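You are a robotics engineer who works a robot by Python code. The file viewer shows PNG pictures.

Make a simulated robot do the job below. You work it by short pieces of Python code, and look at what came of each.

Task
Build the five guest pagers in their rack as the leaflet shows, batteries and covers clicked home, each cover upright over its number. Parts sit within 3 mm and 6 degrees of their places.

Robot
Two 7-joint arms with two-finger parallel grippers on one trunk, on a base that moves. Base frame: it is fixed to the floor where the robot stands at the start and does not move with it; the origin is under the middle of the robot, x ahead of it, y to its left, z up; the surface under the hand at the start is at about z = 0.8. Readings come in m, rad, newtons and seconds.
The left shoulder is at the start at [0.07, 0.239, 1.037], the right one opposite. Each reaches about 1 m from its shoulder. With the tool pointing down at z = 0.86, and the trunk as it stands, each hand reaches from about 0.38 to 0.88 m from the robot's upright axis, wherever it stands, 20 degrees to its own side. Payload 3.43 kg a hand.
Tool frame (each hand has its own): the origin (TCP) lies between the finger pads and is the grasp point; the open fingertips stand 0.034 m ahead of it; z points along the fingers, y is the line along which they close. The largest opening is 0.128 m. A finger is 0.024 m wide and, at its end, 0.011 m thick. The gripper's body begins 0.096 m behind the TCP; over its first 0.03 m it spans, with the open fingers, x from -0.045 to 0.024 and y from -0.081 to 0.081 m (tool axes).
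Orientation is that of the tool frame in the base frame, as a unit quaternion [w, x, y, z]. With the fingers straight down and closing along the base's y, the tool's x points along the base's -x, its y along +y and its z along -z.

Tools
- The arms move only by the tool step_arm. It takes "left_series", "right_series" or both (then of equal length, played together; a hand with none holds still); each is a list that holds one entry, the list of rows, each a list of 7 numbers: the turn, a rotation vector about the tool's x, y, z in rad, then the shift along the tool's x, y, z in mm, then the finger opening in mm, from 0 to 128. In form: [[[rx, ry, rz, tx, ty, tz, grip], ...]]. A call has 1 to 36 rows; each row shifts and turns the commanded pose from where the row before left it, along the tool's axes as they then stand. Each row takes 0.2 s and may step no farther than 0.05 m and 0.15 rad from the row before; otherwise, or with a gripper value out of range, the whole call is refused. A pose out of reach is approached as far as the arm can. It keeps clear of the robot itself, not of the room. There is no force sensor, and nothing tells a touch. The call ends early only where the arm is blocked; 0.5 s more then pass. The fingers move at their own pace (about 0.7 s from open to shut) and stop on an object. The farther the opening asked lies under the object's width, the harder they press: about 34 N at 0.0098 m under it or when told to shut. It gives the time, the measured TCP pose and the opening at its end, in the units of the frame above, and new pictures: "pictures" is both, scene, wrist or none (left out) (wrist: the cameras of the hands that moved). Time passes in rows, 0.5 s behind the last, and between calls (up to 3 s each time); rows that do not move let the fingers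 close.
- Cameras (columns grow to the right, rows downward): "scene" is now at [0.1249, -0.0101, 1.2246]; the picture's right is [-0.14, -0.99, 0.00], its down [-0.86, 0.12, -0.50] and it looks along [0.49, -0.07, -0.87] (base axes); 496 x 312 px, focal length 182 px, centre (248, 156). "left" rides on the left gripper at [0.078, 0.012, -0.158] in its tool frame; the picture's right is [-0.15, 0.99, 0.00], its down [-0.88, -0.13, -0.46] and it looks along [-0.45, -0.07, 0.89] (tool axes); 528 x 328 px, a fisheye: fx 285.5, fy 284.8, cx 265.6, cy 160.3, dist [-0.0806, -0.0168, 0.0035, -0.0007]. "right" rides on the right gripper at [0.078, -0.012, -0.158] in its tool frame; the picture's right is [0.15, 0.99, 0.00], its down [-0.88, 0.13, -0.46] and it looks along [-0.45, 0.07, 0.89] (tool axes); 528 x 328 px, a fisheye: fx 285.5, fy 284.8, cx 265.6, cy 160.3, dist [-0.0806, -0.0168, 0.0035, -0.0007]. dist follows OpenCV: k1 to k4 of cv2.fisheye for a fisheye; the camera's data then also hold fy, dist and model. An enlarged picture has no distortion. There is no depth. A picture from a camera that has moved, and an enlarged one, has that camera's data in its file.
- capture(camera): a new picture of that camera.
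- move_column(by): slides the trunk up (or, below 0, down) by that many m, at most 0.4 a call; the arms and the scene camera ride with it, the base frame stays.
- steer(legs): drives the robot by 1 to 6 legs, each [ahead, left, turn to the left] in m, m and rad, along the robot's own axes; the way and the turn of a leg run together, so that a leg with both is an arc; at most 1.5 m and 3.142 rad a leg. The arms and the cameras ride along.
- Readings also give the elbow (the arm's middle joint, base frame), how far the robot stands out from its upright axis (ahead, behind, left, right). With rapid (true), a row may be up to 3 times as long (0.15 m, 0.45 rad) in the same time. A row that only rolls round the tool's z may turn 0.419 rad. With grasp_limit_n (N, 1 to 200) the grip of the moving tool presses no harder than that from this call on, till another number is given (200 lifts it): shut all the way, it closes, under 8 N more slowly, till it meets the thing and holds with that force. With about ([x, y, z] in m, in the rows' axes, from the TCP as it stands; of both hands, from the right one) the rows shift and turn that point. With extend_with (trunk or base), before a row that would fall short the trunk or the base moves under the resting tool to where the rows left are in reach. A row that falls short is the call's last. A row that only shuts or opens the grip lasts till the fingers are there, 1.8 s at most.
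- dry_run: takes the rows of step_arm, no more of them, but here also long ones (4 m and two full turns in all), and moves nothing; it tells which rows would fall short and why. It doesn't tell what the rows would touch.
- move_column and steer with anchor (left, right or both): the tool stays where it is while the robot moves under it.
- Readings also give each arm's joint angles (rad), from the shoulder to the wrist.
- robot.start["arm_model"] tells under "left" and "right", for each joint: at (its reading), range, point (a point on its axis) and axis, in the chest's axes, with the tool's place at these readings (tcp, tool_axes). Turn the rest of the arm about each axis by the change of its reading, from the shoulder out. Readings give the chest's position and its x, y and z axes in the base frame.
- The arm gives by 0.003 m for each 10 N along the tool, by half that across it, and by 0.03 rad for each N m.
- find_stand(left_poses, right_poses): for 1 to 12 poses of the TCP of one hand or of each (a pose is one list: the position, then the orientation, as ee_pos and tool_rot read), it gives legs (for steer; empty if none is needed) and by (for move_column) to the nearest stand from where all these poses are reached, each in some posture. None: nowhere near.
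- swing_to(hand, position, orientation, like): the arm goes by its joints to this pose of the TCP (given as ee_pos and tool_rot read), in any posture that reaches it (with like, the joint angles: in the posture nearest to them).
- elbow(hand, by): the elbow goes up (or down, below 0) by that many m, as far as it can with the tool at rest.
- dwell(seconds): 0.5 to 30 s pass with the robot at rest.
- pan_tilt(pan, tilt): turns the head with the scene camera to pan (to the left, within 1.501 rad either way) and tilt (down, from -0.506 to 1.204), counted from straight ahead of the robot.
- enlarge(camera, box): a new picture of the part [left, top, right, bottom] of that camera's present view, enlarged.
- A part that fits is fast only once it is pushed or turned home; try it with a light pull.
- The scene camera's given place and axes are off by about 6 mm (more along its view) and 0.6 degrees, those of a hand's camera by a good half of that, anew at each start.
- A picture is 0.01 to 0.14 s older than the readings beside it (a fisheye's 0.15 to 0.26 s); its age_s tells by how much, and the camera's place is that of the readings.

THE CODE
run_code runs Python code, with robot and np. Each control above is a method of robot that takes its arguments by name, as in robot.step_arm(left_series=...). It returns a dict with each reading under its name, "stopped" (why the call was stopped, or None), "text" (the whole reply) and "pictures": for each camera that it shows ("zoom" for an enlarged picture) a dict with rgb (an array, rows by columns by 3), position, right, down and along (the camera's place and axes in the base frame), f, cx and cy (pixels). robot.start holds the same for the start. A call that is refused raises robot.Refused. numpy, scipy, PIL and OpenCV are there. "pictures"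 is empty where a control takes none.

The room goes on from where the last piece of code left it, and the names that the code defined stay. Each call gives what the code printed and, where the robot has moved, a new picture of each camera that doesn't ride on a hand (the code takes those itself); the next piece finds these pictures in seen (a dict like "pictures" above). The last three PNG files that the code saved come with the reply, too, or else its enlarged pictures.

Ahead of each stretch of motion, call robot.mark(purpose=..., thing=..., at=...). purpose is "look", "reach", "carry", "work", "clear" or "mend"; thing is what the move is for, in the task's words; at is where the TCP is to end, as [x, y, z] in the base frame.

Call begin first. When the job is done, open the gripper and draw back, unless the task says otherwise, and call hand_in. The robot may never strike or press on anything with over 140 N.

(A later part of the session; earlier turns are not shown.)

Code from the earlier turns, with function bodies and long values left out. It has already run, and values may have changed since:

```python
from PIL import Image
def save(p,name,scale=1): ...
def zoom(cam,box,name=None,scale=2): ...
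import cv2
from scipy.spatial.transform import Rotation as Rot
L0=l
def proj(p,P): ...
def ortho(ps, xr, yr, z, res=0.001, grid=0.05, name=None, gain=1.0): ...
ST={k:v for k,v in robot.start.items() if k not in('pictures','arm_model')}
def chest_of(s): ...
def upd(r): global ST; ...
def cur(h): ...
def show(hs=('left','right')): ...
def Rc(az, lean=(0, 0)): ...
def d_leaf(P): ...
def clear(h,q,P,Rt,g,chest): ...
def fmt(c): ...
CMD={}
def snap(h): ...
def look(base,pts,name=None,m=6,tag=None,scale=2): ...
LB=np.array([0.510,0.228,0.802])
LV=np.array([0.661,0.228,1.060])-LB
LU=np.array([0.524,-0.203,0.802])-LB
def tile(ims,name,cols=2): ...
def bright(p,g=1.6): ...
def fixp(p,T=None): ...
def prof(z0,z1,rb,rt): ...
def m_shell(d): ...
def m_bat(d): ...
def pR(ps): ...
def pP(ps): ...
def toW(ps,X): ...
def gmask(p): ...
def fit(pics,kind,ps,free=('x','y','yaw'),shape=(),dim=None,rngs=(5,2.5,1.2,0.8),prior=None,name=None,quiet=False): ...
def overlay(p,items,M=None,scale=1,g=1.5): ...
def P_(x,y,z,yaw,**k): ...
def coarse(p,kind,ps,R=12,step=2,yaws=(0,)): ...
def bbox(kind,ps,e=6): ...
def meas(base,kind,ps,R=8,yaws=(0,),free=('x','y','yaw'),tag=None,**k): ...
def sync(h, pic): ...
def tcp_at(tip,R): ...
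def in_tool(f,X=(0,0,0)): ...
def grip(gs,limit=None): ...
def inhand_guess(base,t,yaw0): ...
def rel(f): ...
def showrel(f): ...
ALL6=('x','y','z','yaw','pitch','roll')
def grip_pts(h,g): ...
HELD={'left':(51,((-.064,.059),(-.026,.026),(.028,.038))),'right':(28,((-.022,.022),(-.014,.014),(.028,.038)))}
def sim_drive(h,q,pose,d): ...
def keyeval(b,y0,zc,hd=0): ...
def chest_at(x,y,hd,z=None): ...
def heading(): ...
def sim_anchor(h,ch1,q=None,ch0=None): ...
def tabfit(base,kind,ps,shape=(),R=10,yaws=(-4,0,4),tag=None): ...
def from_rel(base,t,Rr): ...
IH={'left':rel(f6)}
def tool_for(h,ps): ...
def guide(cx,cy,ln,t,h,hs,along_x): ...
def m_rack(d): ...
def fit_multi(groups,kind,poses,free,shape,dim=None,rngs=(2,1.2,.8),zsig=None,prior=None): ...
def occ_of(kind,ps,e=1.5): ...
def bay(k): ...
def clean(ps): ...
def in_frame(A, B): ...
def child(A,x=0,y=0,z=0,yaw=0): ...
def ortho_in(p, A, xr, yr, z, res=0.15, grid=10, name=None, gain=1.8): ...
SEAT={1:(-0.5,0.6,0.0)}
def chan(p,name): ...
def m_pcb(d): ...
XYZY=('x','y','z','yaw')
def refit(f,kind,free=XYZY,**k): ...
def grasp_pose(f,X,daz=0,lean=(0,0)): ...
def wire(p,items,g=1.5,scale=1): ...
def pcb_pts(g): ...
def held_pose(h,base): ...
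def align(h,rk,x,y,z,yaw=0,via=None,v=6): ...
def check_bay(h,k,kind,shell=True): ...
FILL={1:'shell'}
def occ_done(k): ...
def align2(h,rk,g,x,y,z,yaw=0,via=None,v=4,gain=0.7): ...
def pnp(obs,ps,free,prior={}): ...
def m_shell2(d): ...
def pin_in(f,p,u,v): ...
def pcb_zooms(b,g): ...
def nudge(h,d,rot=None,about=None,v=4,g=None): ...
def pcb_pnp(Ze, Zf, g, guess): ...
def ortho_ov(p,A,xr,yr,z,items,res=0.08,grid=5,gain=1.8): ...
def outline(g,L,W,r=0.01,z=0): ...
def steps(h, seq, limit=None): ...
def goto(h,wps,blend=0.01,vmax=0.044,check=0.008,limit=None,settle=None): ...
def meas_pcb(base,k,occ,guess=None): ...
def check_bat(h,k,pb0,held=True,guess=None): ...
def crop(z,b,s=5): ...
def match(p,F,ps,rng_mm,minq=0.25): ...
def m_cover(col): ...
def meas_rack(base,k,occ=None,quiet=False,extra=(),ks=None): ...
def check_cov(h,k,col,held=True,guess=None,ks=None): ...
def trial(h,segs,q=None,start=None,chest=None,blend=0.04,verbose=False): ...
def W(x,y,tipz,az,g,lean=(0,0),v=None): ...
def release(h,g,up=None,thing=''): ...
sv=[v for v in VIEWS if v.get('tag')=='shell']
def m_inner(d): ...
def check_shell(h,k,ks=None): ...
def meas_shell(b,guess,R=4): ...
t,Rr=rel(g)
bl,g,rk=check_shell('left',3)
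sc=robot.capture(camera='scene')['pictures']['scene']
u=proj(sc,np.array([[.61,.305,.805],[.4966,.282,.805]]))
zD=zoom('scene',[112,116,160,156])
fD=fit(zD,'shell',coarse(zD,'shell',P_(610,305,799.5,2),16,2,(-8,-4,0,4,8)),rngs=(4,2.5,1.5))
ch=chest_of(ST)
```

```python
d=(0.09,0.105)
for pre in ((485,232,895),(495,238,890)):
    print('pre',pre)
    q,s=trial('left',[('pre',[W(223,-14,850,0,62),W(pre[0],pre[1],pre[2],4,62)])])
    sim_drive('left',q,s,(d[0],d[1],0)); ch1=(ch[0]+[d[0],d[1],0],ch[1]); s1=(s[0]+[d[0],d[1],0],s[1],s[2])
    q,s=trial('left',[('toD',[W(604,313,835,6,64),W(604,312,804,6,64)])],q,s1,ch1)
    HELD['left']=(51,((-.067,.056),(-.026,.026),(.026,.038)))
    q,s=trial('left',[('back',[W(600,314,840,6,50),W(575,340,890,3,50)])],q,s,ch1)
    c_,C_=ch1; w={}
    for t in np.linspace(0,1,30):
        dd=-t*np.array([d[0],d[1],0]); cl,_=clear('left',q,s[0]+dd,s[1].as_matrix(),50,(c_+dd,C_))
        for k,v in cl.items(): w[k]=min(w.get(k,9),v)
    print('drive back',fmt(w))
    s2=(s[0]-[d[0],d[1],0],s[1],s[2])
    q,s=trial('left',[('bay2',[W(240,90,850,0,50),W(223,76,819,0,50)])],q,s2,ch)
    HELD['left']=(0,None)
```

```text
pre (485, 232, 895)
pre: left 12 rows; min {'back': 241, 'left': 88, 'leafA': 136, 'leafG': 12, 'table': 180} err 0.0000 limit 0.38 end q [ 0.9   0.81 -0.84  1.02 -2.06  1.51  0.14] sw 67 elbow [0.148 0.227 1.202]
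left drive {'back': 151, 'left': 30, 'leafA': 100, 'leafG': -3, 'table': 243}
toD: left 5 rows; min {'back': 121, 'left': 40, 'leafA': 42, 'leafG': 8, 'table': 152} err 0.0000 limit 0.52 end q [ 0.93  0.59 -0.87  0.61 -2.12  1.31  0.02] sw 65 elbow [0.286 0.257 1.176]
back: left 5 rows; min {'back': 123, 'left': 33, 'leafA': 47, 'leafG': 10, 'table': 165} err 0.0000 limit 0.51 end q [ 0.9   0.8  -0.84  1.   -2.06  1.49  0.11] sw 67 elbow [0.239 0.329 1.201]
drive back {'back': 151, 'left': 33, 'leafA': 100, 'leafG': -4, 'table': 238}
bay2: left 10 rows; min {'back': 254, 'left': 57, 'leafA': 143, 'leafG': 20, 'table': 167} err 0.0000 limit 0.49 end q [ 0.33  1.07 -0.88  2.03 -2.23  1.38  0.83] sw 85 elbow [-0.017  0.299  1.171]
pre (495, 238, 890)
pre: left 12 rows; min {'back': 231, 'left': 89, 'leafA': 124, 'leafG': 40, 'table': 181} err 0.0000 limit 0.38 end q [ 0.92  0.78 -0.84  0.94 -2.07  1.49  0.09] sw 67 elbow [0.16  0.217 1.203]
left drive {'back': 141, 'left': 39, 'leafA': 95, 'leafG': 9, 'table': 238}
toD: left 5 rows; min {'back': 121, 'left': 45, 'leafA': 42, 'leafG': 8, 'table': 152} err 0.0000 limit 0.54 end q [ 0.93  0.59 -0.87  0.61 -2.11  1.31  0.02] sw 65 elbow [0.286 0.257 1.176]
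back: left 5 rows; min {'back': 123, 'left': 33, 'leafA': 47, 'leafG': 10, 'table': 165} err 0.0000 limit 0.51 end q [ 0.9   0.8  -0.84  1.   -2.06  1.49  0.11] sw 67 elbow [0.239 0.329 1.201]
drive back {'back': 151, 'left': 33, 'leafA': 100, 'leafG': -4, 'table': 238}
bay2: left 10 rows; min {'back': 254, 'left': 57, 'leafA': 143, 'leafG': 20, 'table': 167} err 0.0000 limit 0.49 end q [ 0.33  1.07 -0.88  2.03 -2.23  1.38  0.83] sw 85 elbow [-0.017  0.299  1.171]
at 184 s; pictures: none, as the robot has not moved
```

```python
print(L0,LU,LV,LB if 'LB' in globals() else None)
R=Rc(4); P=tcp_at([.485,.232,.895],R); G=R.apply(grip_pts('left',62))+P; dl=d_leaf(G); i=np.argsort(dl)[:4]; print(G[i],dl[i])
```

```text
{'position': array([0.6537, 0.0818, 1.2172]), 'right': array([ 0.1457,  0.9893, -0.0004]), 'down': array([ 0.8815, -0.1297,  0.4539]), 'along': array([ 0.4491, -0.0665, -0.891 ]), 'f': 285.5, 'cx': 265.6, 'cy': 160.3, 'fy': 284.8, 'dist': array([-0.0806, -0.0168,  0.0035, -0.0007]), 'model': 'fisheye', 'age_s': 0.204, 'rgb': array([[[1, 2, 2],
        [0, 0, 0],
        [0, 0, 0],
        ...,
        [0, 1, 0],
        [1, 1, 1],
        [1, 1, 0]],

       [[0, 0, 1],
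        [0, 0, 0],
        [0, 0, 0],
        ...,
        [0, 0, 0],
        [1, 1, 1],
        [0, 0, 0]],

       [[0, 0, 0],
        [0, 0, 0],
        [1, 1, 1],
        ...,
        [0, 0, 0],
        [0, 0, 0],
        [1, 0, 0]],

       ...,

       [[0, 1, 0],
        [1, 1, 0],
        [0, 0, 0],
        ...,
        [0, 0, 0],
        [0, 0, 0],
        [0, 0, 0]],

       [[0, 1, 0],
        [1, 1, 1],
        [0, 0, 0],
        ...,
        [1, 1, 1],
        [0, 1, 0],
        [0, 1, 0]],

       [[0, 0, 0],
        [0, 0, 0],
        [0, 0, 0],
        ...,
        [0, 0, 0],
        [0, 0, 0],
        [0, 2, 1]]], shape=(328, 528, 3), dtype=uint8)} [ 0.014 -0.431  0.   ] [0.151 0.    0.258] [0.51  0.228 0.802]
[[0.5002 0.1869 0.895 ]
 [0.5    0.1899 0.895 ]
 [0.4998 0.1929 0.895 ]
 [0.4996 0.1959 0.895 ]] [0.0516 0.0517 0.0518 0.0519]
at 184 s; pictures: none, as the robot has not moved
```

```python
def sim_legs(h,q,s,chest,legs,name='legs'):
    c_,C_=chest; w={}; o=np.zeros(3)
    for l in legs:
        for t in np.linspace(0,1,20):
            dd=o+t*np.array([l[0],l[1],0]); cl,_=clear(h,q,s[0]+dd,s[1].as_matrix(),s[2],(c_+dd,C_))
            for k,v in cl.items(): w[k]=min(w.get(k,9),v)
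        o=dd
    print(name,fmt(w)); return (s[0]+o,s[1],s[2]),(c_+o,C_)
HELD['left']=(0,None)
q,s=trial('left',[('pre',[W(223,-14,850,0,62),W(488,232,885,4,64)])])
s1,ch1=sim_legs('left',q,s,ch,[(0.02,0.085),(0.07,0.02)])
q,s=trial('left',[('toD',[W(604,313,835,6,64),W(604,312,804,6,64)])],q,s1,ch1)
HELD['left']=(51,((-.067,.056),(-.026,.026),(.026,.038)))
q,s=trial('left',[('back',[W(600,314,840,6,50),W(570,335,920,3,50)])],q,s,ch1)
s2,ch2=sim_legs('left',q,s,ch1,[(-0.07,-0.02),(-0.02,-0.08)])
q,s=trial('left',[('bay2',[W(240,90,850,0,50),W(223,76,819,0,50)])],q,s2,ch2)
HELD['left']=(51,((-.067,.056),(-.026,.026),(.026,.038)))
def base_leg_clear(x,y):
    # distance from the base octagon to the table/bench legs
    oc=np.array([[.27,.115],[.27,-.115],[.13,-.24],[-.13,-.24],[-.29,-.115],[-.29,.115],[-.13,.24],[.13,.24]])+[x,y]
    return min(-cv2.pointPolygonTest((oc*1000).astype(np.float32),p,True) for p in ((135,-368),(135,-412),(180,-368),(135,-450),(135,348)))
for p in ((-.185,-.3045),(-.165,-.2195),(-.095,-.1995),(-.13,-.21)): print(p,round(base_leg_clear(*p)))
```

```text
pre: left 12 rows; min {'back': 238, 'left': 90, 'leafA': 128, 'leafG': 44, 'table': 180} err 0.0000 limit 0.38 end q [ 0.9   0.79 -0.84  0.98 -2.06  1.49  0.12] sw 67 elbow [0.152 0.221 1.199]
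legs {'back': 148, 'left': 36, 'leafA': 97, 'leafG': 33, 'table': 233}
toD: left 5 rows; min {'back': 121, 'left': 45, 'leafA': 42, 'leafG': 8, 'table': 152} err 0.0000 limit 0.54 end q [ 0.93  0.59 -0.87  0.61 -2.11  1.31  0.02] sw 65 elbow [0.286 0.257 1.176]
back: left 5 rows; min {'back': 123, 'left': 21, 'leafA': 48, 'leafG': 11, 'table': 167} err 0.0000 limit 0.45 end q [ 0.91  0.84 -0.83  1.09 -2.04  1.55  0.16] sw 67 elbow [0.233 0.341 1.211]
legs {'back': 156, 'left': 21, 'leafA': 114, 'leafG': 24, 'table': 268}
bay2: left 10 rows; min {'back': 259, 'left': 53, 'leafA': 161, 'leafG': 39, 'table': 167} err 0.0000 limit 0.45 end q [ 0.33  1.06 -0.88  2.03 -2.23  1.39  0.84] sw 85 elbow [-0.015  0.302  1.169]
(-0.185, -0.3045) 50
(-0.165, -0.2195) 45
(-0.095, -0.1995) 13
(-0.13, -0.21) 29
at 184 s; pictures: none, as the robot has not moved
```

```python
print(round(base_leg_clear(-.105,-.1905)))
release('left',62,thing='shell in bay 3')
P0,R0_,_=CMD['left']
robot.mark(purpose='reach',thing='shell for bay 2',at=[0.606,0.312,0.837])
r=goto('left',[(P0+[0,0,0.03],R0_,62,14),W(490,226,883,4,64)],blend=0.015,settle=0)
sim_legs('left',np.array(ST['left_joint angles']),CMD['left'],chest_of(ST),[(0.015,0.09),(0.065,0.024)])
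r=upd(robot.steer(legs=[[0.015,0.09,0],[0.065,0.024,0]])); show()
for h in ('left','right'): CMD[h]=cur(h)+(CMD[h][2],)
bl=snap('left'); save(bl,'b.png',2)
sD=meas_shell(bl,P_(607,312,799.5,6),R=8); sD['img'].save('a.png')
```

```text
27
left grip 0.0624
left err mm [ 0.3  2.5 -2.8] deg [-0.23 -0.01  0.01] grip 0.0637 elbow [0.1501, 0.2193, 1.1966] q [0.892, 0.789, -0.843, 0.993, -2.061, 1.48, 0.133]
legs {'back': 156, 'left': 28, 'leafA': 104, 'leafG': 33, 'table': 231}
left [0.5701 0.3403 0.9158] cam az 4.2 z [ 0.0001 -0.002  -1.    ] grip 0.0637 elbow [0.2289, 0.3322, 1.1997] q [0.894, 0.789, -0.843, 0.993, -2.061, 1.48, 0.134]
right [ 0.4452 -0.4969  0.9475] cam az 70.1 z [ 0.086  -0.0008 -0.9963] grip 0.0272 elbow [0.2007, -0.7489, 1.2263] q [0.967, 0.911, -1.297, 1.904, -2.056, 1.436, -0.258]
t 191.3 base [-0.1051, -0.1918, -0.007] chest [-0.1008, -0.191, 1.3811] out [0.772, 0.299, 0.616, 0.638]
outer [608.5, 303.0, 5.4] inner [610.7, 304.1, 5.2] n 40 rms 0.05 in tool [ 38.9  39.7 116.4]
at 191 s; pictures: scene, b.png, a.png
```

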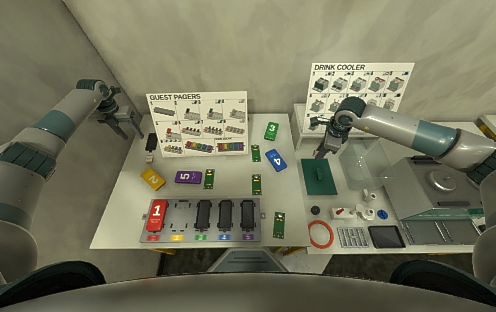

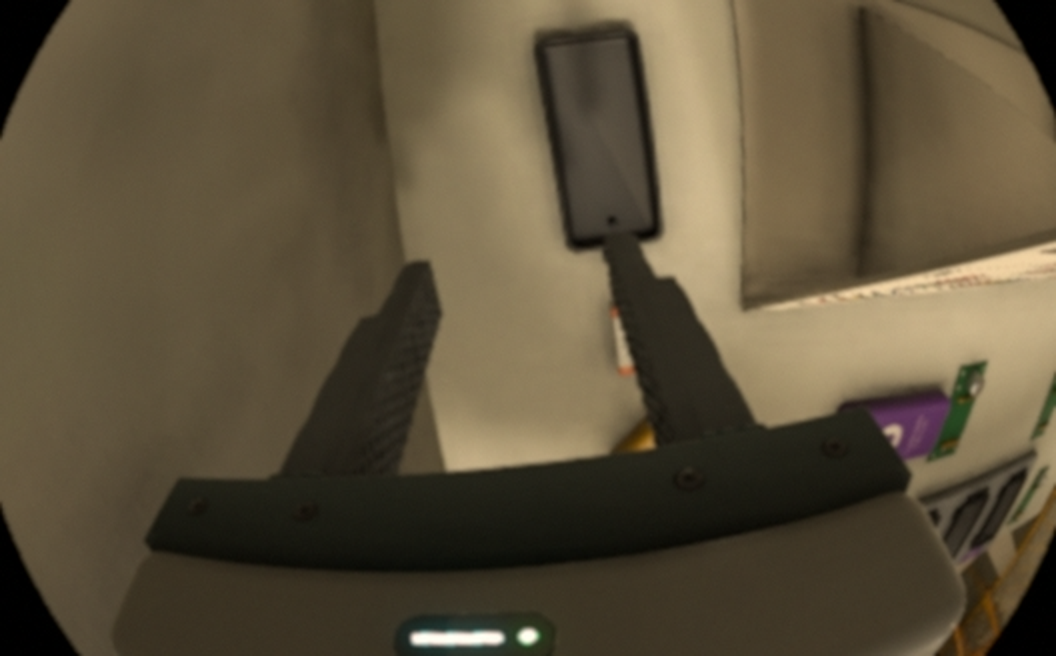

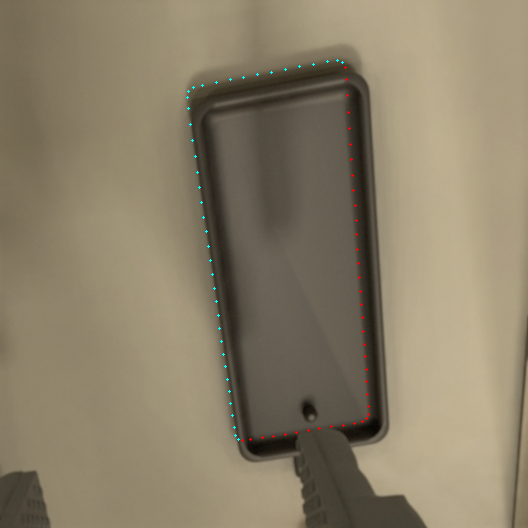

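```python
bf=fixp(bl)
I=ortho(sD['pic'],(0.535,0.675),(0.265,0.34),0.8085,0.00016,0.005,None,1.8); I.save('a.png')
zL=fixp(look(bf,np.array([[.49,.25,.8],[.49,.2,.8],[.70,.25,.8],[.70,.2,.8]]),m=2)); 
I=ortho(zL,(0.49,0.70),(0.2,0.26),0.802,0.00025,0.01,None,1.8); I.save('b.png')
zs=zoom('scene',[110,80,190,165]); 
edge=np.array([LB+LV*t+[0,0.005*t,0] for t in np.linspace(0,1,30)])
wire(zs,[(edge,(255,0,0))],1.3,2).save('c.png')
```

```text
at 191 s; pictures: a.png, b.png, c.png
```

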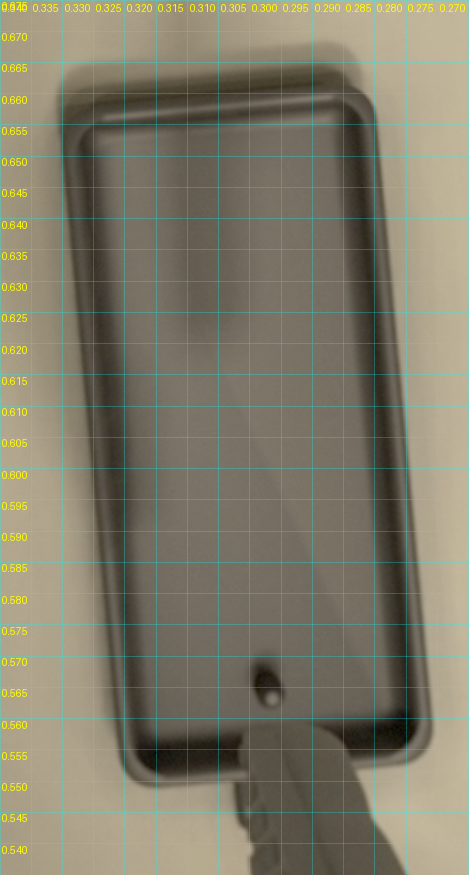

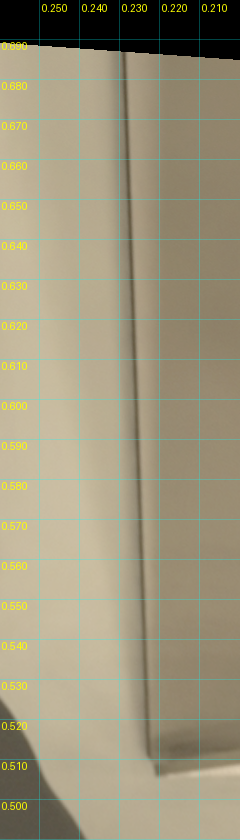

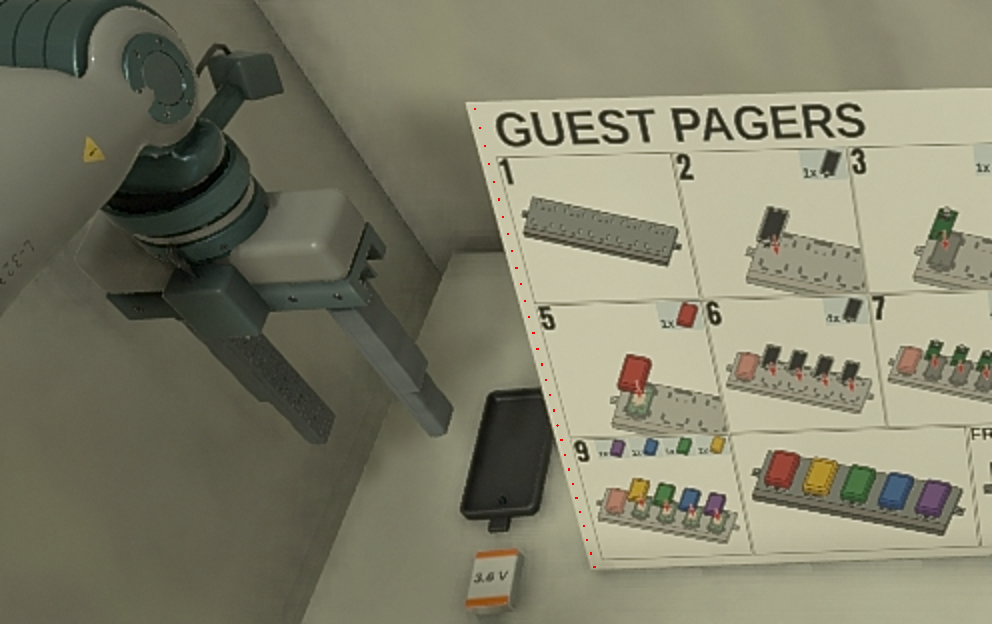

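```python
sync('left',sD['pic']); fD=P_(605.8,300.7,799.5,5.2)
Pg,Rg=grasp_pose(fD,(-4,5,26))
r=goto('left',[(Pg+[-0.008,0.01,0.022],Rg,70),(Pg,Rg,70,14)],blend=0.01,settle=2,check=0.004)
bl=snap('left'); bf=fixp(bl); z=fixp(look(bf,bbox('shell',fD,8),m=2,tag='shell'))
P,R=bf['T']; A=P_(P[0]*1000,P[1]*1000,799.5,5.2)
ortho_in(z,A,(-65,70),(-45,35),9,0.16,5,None,1.8).save('a.png')
zoom('scene',[110,80,190,165],'b.png')
```

```text
NOT RUN {'back': 124, 'left': 39, 'leafA': 43, 'leafG': 3, 'table': 174} 4.248368729084274e-06
at 191 s; pictures: a.png, b.png
```

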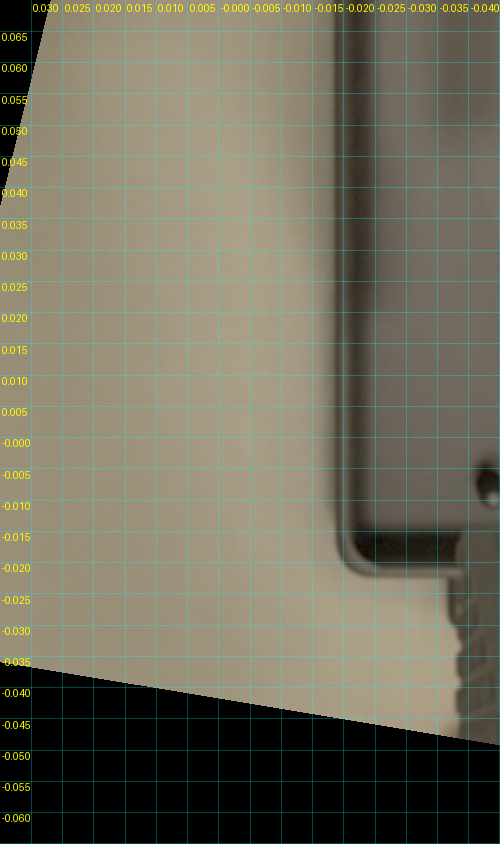

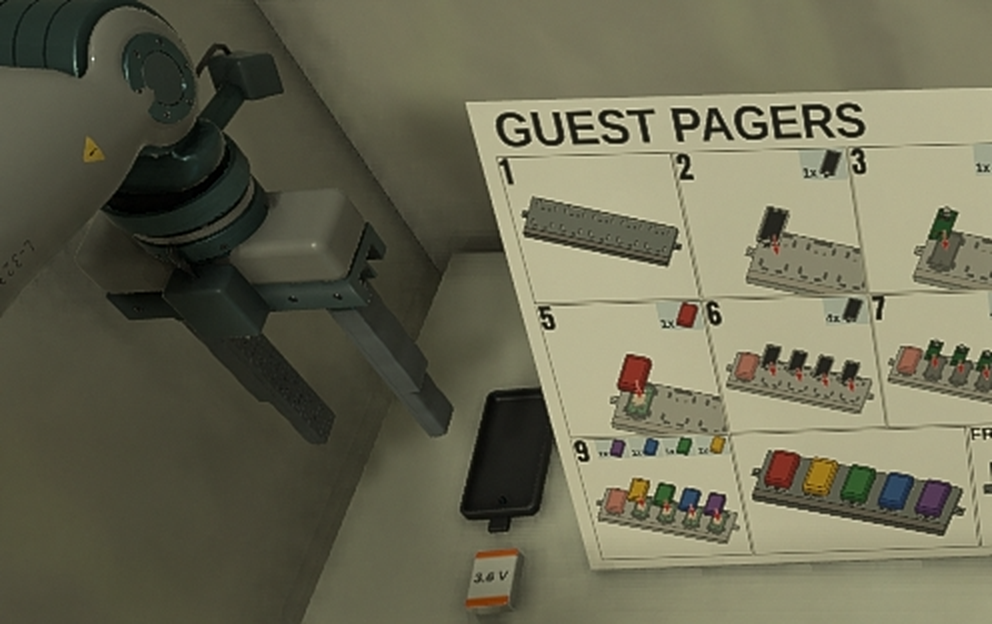

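```python
Pg,Rg=grasp_pose(fD,(-4,5,26),lean=(0,2))
r=goto('left',[(Pg+[-0.008,0.01,0.022],Rg,70),(Pg,Rg,70,14)],blend=0.01,settle=2,check=0.004)
bl=snap('left'); bf=fixp(bl); z=fixp(look(bf,bbox('shell',fD,8),m=2,tag='shell'))
P,R=bf['T']; tip=P+R.apply([0,0,.034]); A=P_(tip[0]*1000,tip[1]*1000,799.5,5.2); print(tip)
ortho_in(z,A,(-65,70),(-45,35),9,0.16,5,None,1.8).save('a.png')
zoom('scene',[110,80,190,165],'b.png')
```

```text
left err mm [ 2.2 -1.4  0.2] deg [-0.08  0.25 -0.05] grip 0.0696 elbow [0.2753, 0.2694, 1.1853] q [0.944, 0.611, -0.871, 0.681, -2.08, 1.363, 0.038]
[0.6029 0.304  0.8261]
at 193 s; pictures: scene, a.png, b.png
```

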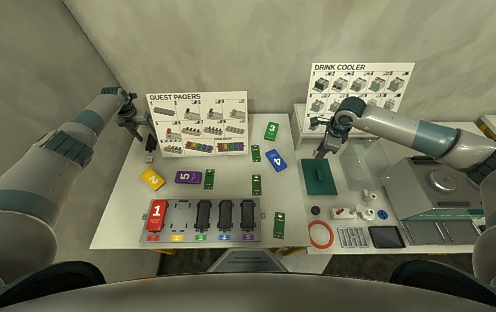

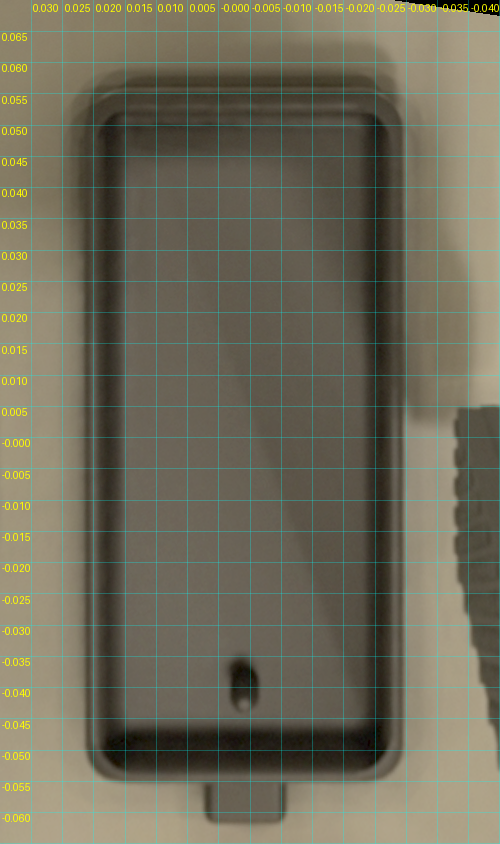

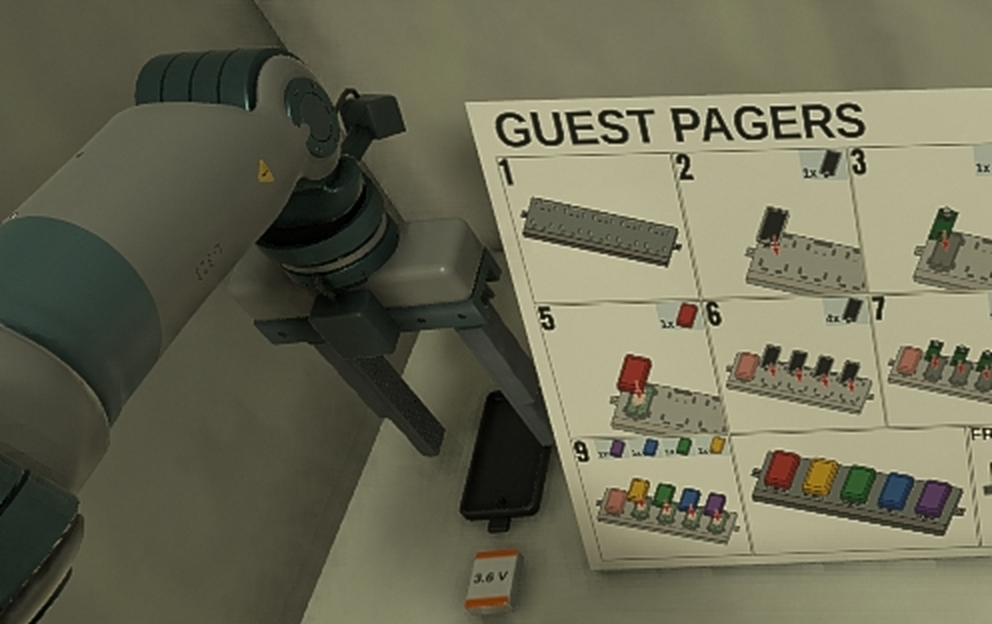

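```python
sync('left',z); P0,R0_,_=CMD['left']
r=goto('left',[(P0+[0,0,-0.0218],R0_,70,10)],settle=1,check=0.003)
r=grip({'left':0},limit=20); assert 0.048<ST['left_grip_width']<0.052
HELD['left']=(51,((-.067,.056),(-.026,.026),(.026,.038))); IH['left']=(np.array([0.0007,-0.0002,0.0383]),Rot.from_euler('x',180,degrees=True))
Pe=tool_for('left',bay(2))[0]
robot.mark(purpose='carry',thing='shell to bay 2',at=[float(v) for v in Pe])
P0,R0_,_=CMD['left']
r=goto('left',[(P0+[-0.002,0.005,0.035],R0_,0,16),W(570,330,915,3,0)],blend=0.015,settle=1,check=0.003)
bl=snap('left'); g=meas(bl,'shell',held_pose('left',bl),R=2,free=XYZY); showrel(g); 
g6=refit(g,'shell',free=ALL6); showrel(g6); g['img'].save('a.png')
s2,ch2=sim_legs('left',np.array(ST['left_joint angles']),CMD['left'],chest_of(ST),[(-0.065,-0.02),(-0.015,-0.09)])
```

```text
left err mm [ 0.8 -0.5 -1.6] deg [ 0.    0.03 -0.03] grip 0.0696 elbow [0.2829, 0.2581, 1.1809] q [0.946, 0.572, -0.876, 0.583, -2.079, 1.312, -0.012]
left grip 0.0504
left err mm [-1.3 -0.7 -1.6] deg [-0.11 -0.35  0.21] grip 0.0504 elbow [0.2228, 0.3466, 1.2121] q [0.916, 0.829, -0.864, 1.103, -2.03, 1.532, 0.188]
shell {'x': 568.96, 'y': 329.93, 'z': 908.69, 'yaw': 3.72, 'pitch': -0.31, 'roll': -0.2, 'n': 51.0, 'rms': 0.2} of 75 {}
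  in tool [ 0.48 -0.52 39.19] ypr [ 0.5 -0.   0. ]
shell {'x': 569.15, 'y': 330.1, 'z': 909.79, 'yaw': 3.67, 'pitch': -1.07, 'roll': 5.49, 'n': 73.0, 'rms': 0.08} of 76 {}
  in tool [ 0.69 -0.68 38.1 ] ypr [ 0.45 -0.76  5.69]
legs {'back': 156, 'left': 15, 'leafA': 109, 'leafG': 13, 'table': 263}
at 199 s; pictures: scene, a.png
```

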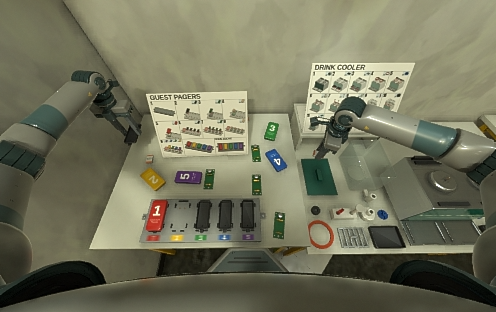

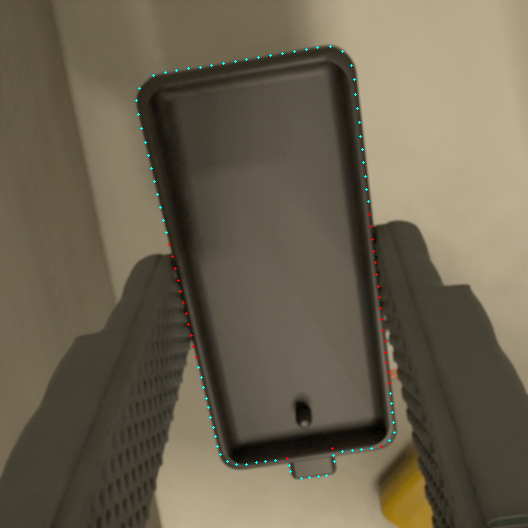

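```python
sc=robot.capture(camera='scene')['pictures']['scene']; u=proj(sc,toW(g,[[0,0,0]]))[0]; print(u)
zs=zoom('scene',[int(u[0])-20,int(u[1])-20,int(u[0])+20,int(u[1])+20]); 
tile([Image.fromarray(bright(zs,2.0)['rgb']).resize((zs['rgb'].shape[1]*3,zs['rgb'].shape[0]*3),Image.BICUBIC)],'a.png',1)
for i in (3,4,12):
    v=sv[i]; g0=from_rel(dict(v),np.array([-0.001,0,0.038]),Rot.from_euler('x',180,degrees=True)*Rot.from_euler('z',180 if i==12 else 0,degrees=True))
    go=fit(v,'shell',coarse(v,'shell',g0,3,1,(0,)),free=XYZY,rngs=(2.5,1.5,1,.8),quiet=True); go['pic']=v; showrel(refit(go,'shell',free=ALL6))
```

```text
[135.8182 134.6275]
shell {'x': 755.22, 'y': 328.77, 'z': 848.58, 'yaw': -90.04, 'pitch': -0.03, 'roll': -0.13, 'n': 67.0, 'rms': 0.09} of 73 {}
  in tool [-8.06 -0.03 37.72] ypr [ 0.51  0.2  -2.3 ]
shell {'x': 487.84, 'y': 67.98, 'z': 897.34, 'yaw': -88.15, 'pitch': 1.08, 'roll': -0.14, 'n': 55.0, 'rms': 0.07} of 57 {}
  in tool [-8.5  -0.01 38.79] ypr [ 0.27  1.11 -2.11]
shell {'x': 230.22, 'y': -197.33, 'z': 838.42, 'yaw': 0.28, 'pitch': -0.02, 'roll': 0.16, 'n': 73.0, 'rms': 0.06} of 76 {}
  in tool [-0.82 -0.14 38.49] ypr [-179.93    0.21    0.17]
at 199 s; pictures: a.png
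```

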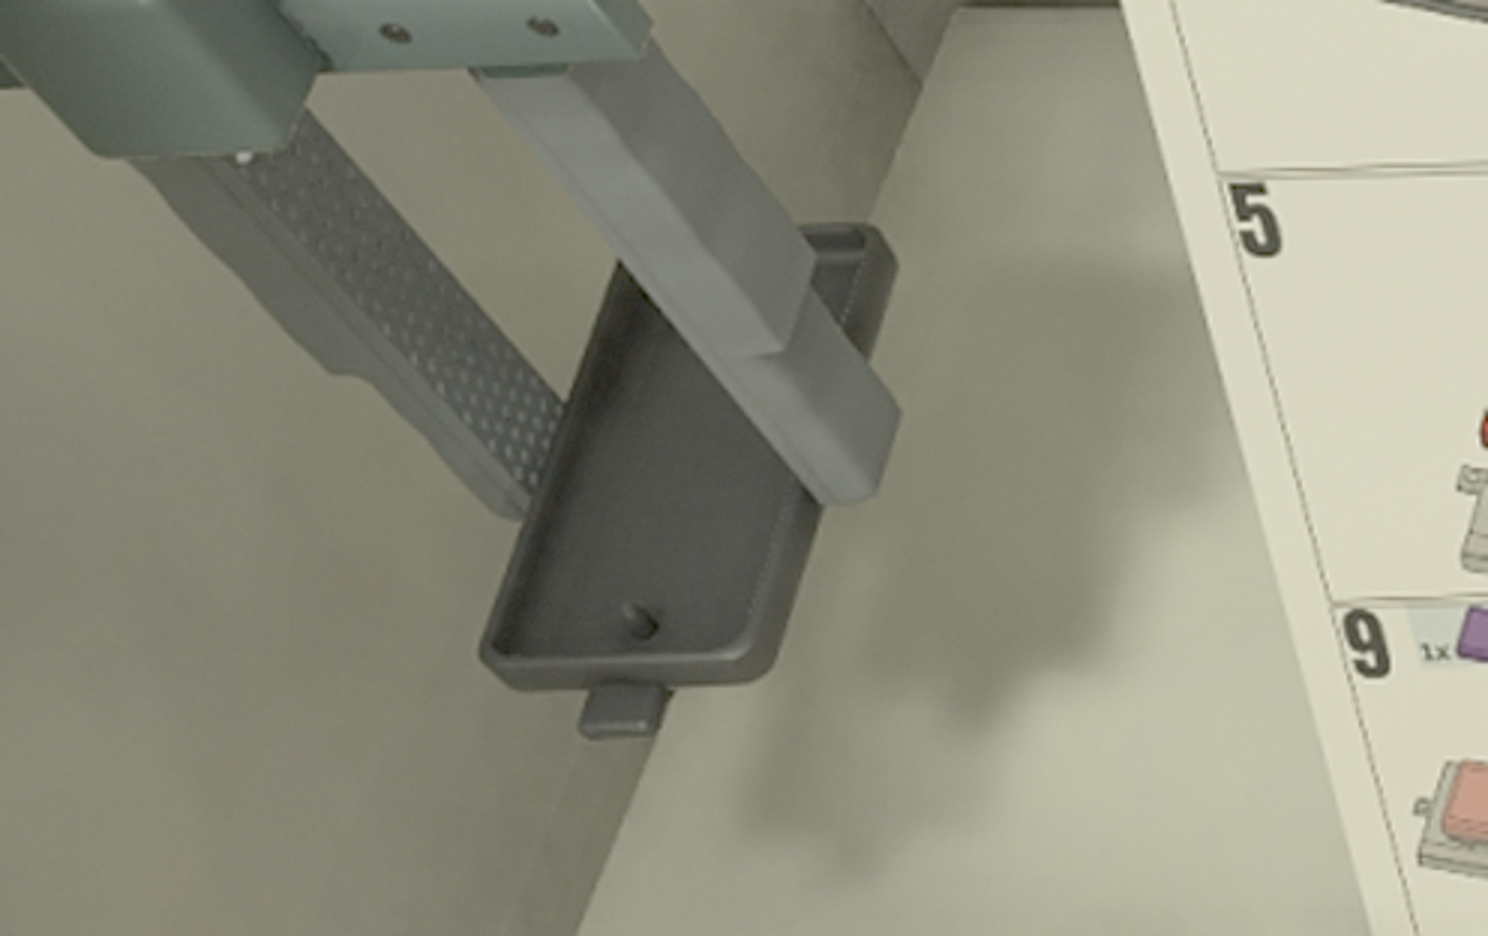

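```python
zs['T']=g['pic']['T']; zs['T']=(zs['T'][0]+[0,0.008,0],zs['T'][1]); zs['grip']=0.0504; zs.pop('_mask',None)
ims=[]
for r0 in (0,5.5):
    p0=coarse(zs,'shell',dict(clean(g),roll=r0),14,2,(0,))
    f=fit(zs,'shell',p0,free=('x','y','roll'),rngs=(3,2,1.2,.8)); ims.append(f['img'].resize((992,624)))
tile(ims,'a.png',1)
gi=fit(g['pic'],'inner',clean(g6),free=ALL6,rngs=(1,.8,.6)); gi['pic']=g['pic']; showrel(gi)
tile([g6['img'].resize((1056,1056),Image.BICUBIC)],'b.png',1)
```

```text
shell {'x': 571.65, 'y': 342.21, 'z': 908.69, 'yaw': 3.72, 'pitch': -0.31, 'roll': 3.95, 'n': 37.0, 'rms': 0.32} of 56 {}
shell {'x': 571.65, 'y': 342.21, 'z': 908.69, 'yaw': 3.72, 'pitch': -0.31, 'roll': 3.95, 'n': 37.0, 'rms': 0.32} of 56 {}
inner {'x': 570.25, 'y': 329.04, 'z': 913.43, 'yaw': 3.61, 'pitch': -1.85, 'roll': 2.29, 'n': 45.0, 'rms': 0.05} of 51 {}
  in tool [ 1.75  0.45 34.46] ypr [ 0.39 -1.54  2.49]
at 199 s; pictures: a.png, b.png
```

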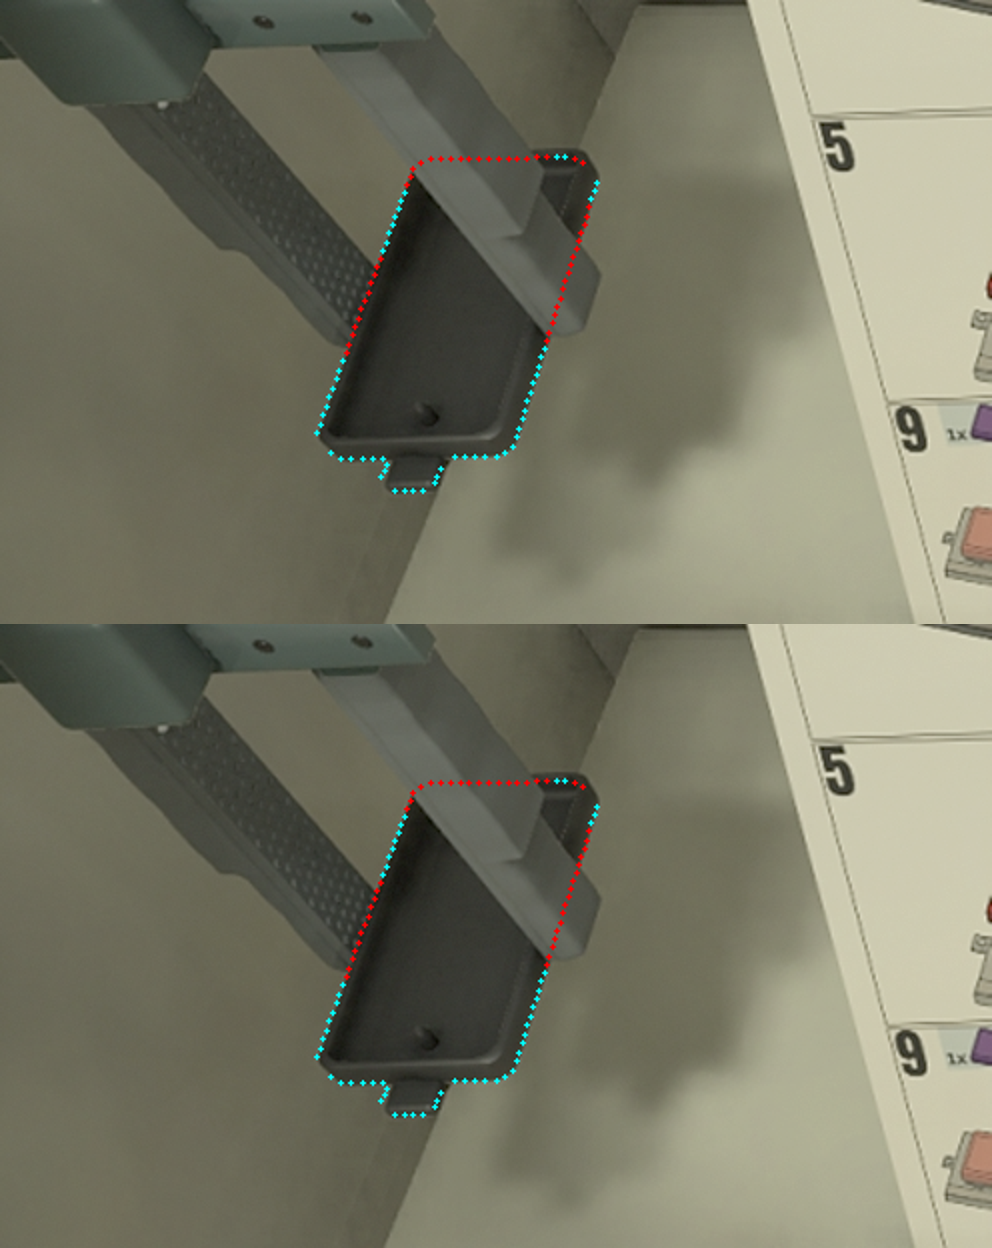

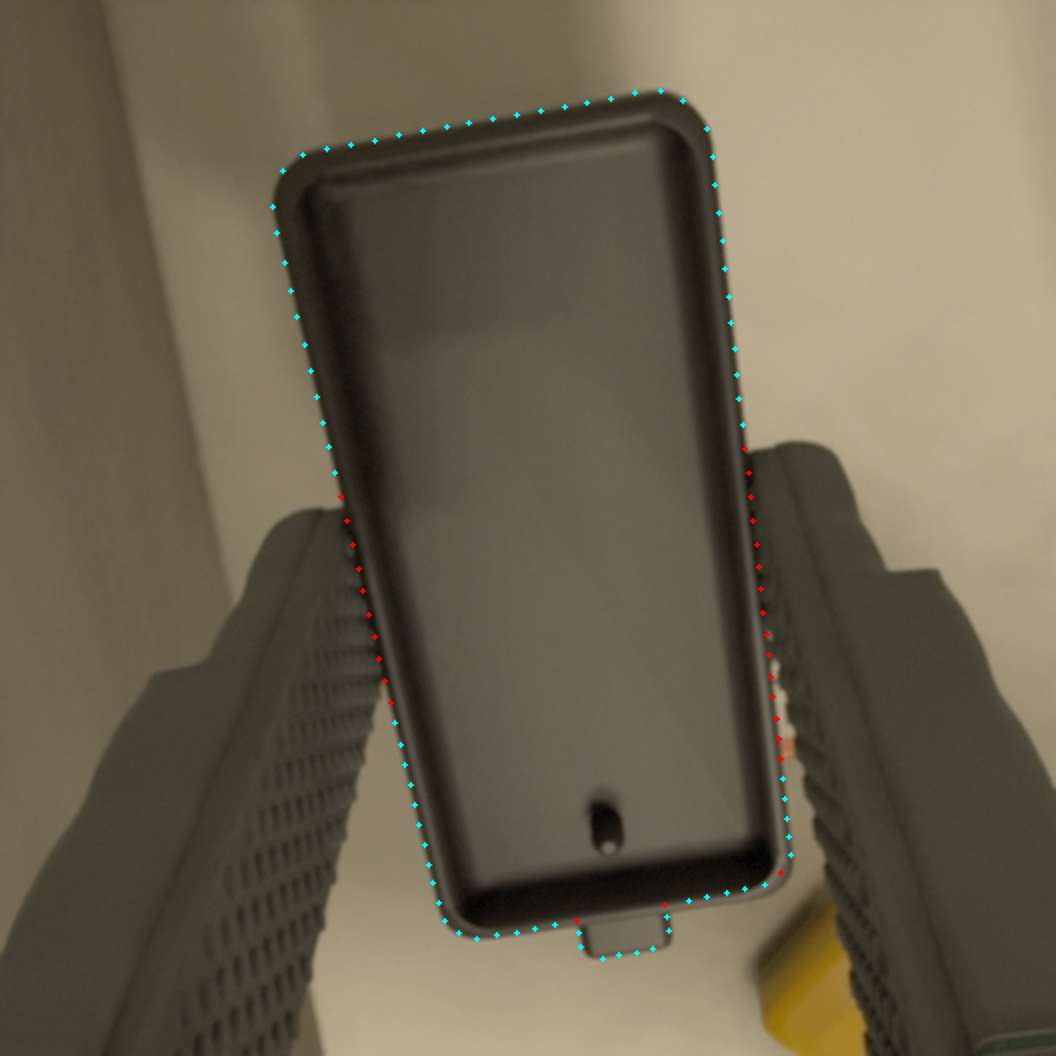

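```python
t,Rr=rel(dict(g6,roll=4.0,pitch=-0.6)); IH['left']=(np.array([0.0006,-0.0005,0.0384]),Rr)
r=upd(robot.steer(legs=[[-0.07,-0.02,0],[-0.011,-0.09,0]])); show()
for h in ('left','right'): CMD[h]=cur(h)+(CMD[h][2],)
Pa,Ra=tool_for('left',child(bay(2),0,0,20,0))
r=goto('left',[(Pa+[0.035,0.012,0.022],Ra,0),(Pa,Ra,0,14)],blend=0.025)
bl,g,rk=check_shell('left',2)
```

```text
left [0.4869 0.2214 0.9471] cam az 3.2 z [ 0.0059  0.0022 -1.    ] grip 0.0504 elbow [0.1455, 0.2385, 1.2096] q [0.916, 0.831, -0.866, 1.112, -2.035, 1.534, 0.197]
right [ 0.3665 -0.6024  0.9472] cam az 70.0 z [ 0.087  -0.0025 -0.9962] grip 0.0272 elbow [0.1226, -0.8602, 1.226] q [0.969, 0.911, -1.297, 1.906, -2.056, 1.436, -0.257]
t 201.5 base [-0.1886, -0.3029, -0.011] chest [-0.1802, -0.2971, 1.3801] out [0.77, 0.299, 0.623, 0.637]
left err mm [-0.5 -1.   1.8] deg [ 0.3  -0.04  0.12] grip 0.05 elbow [-0.0214, 0.3156, 1.1967] q [0.358, 1.127, -0.885, 2.061, -2.126, 1.328, 0.81]
shell in bay 2 [-0.33 -1.19 20.81] [-0.1  -0.08 -0.27] n 45 rms 0.20 | rack [224.7, 76.6, 815.9] n 167 rms 0.23
  in tool [ 1.76 -0.04 38.43] ypr [-0.05 -0.25  4.2 ]
at 205 s; pictures: scene, a.png
```

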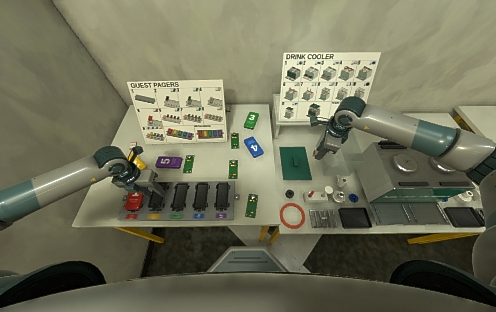

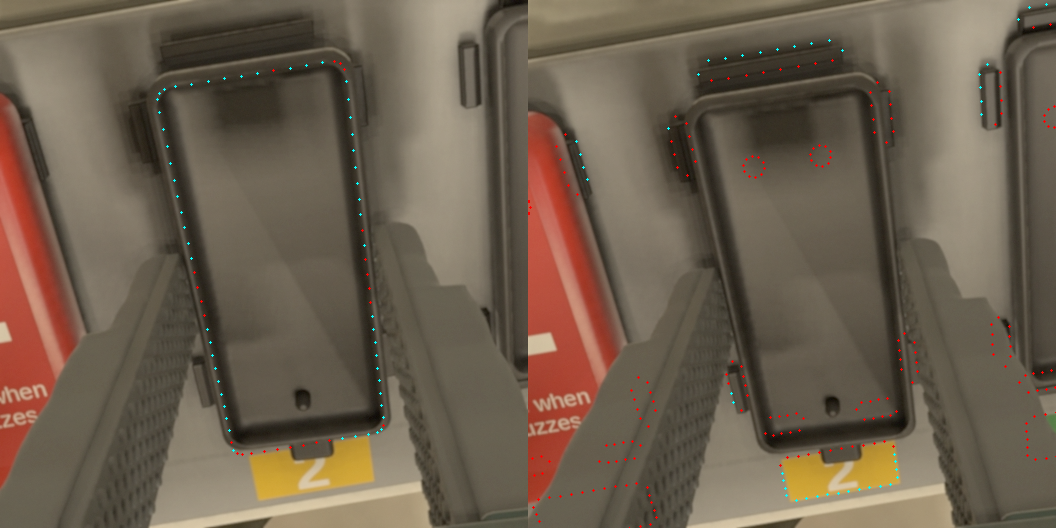

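```python
z=g['pic']; ims=[]
for pit in (0,-3,-6):
    gi=fit(z,'inner',dict(clean(g),pitch=pit),free=ALL6,rngs=(1,1,.8,.6)); gi['pic']=z; showrel(gi); ims.append(gi['img'])
for pit in (0,-4):
    go=fit(z,'shell',dict(clean(g),pitch=pit,x=g['x']-1),free=ALL6,rngs=(1.5,1,.8,.6)); go['pic']=z; showrel(go); ims.append(go['img'])
tile(ims,'a.png',3)
sc=robot.capture(camera='scene')['pictures']['scene']; u=proj(sc,toW(g,[[0,0,0]]))[0]
zs=zoom('scene',[int(u[0])-22,int(u[1])-22,int(u[0])+22,int(u[1])+22]); 
tile([Image.fromarray(bright(zs,2.0)['rgb']).resize((zs['rgb'].shape[1]*3,zs['rgb'].shape[0]*3),Image.BICUBIC)],'b.png',1)
```

```text
inner {'x': 225.16, 'y': 74.85, 'z': 838.17, 'yaw': -0.35, 'pitch': -1.92, 'roll': -3.82, 'n': 51.0, 'rms': 0.14} of 57 {}
  in tool [ 2.54  0.43 37.  ] ypr [-0.12 -2.12  0.11]
inner {'x': 225.3, 'y': 75.55, 'z': 837.18, 'yaw': -0.55, 'pitch': -2.78, 'roll': 1.64, 'n': 44.0, 'rms': 0.2} of 65 {}
  in tool [ 2.68 -0.33 37.94] ypr [-0.38 -2.97  5.57]
inner {'x': 223.92, 'y': 74.55, 'z': 836.19, 'yaw': 0.13, 'pitch': -5.25, 'roll': -4.11, 'n': 43.0, 'rms': 0.11} of 54 {}
  in tool [ 1.32  0.6  39.  ] ypr [ 0.14 -5.48 -0.17]
shell {'x': 223.56, 'y': 75.94, 'z': 836.24, 'yaw': -0.7, 'pitch': 1.75, 'roll': 0.33, 'n': 40.0, 'rms': 0.04} of 42 {}
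  in tool [ 0.95 -0.78 38.85] ypr [-0.22  1.55  4.26]
shell {'x': 224.31, 'y': 75.16, 'z': 834.92, 'yaw': -0.0, 'pitch': -3.81, 'roll': -5.48, 'n': 48.0, 'rms': 0.09} of 60 {}
  in tool [ 1.7  -0.1  40.23] ypr [ 0.1  -4.03 -1.55]
at 205 s; pictures: a.png, b.png
```

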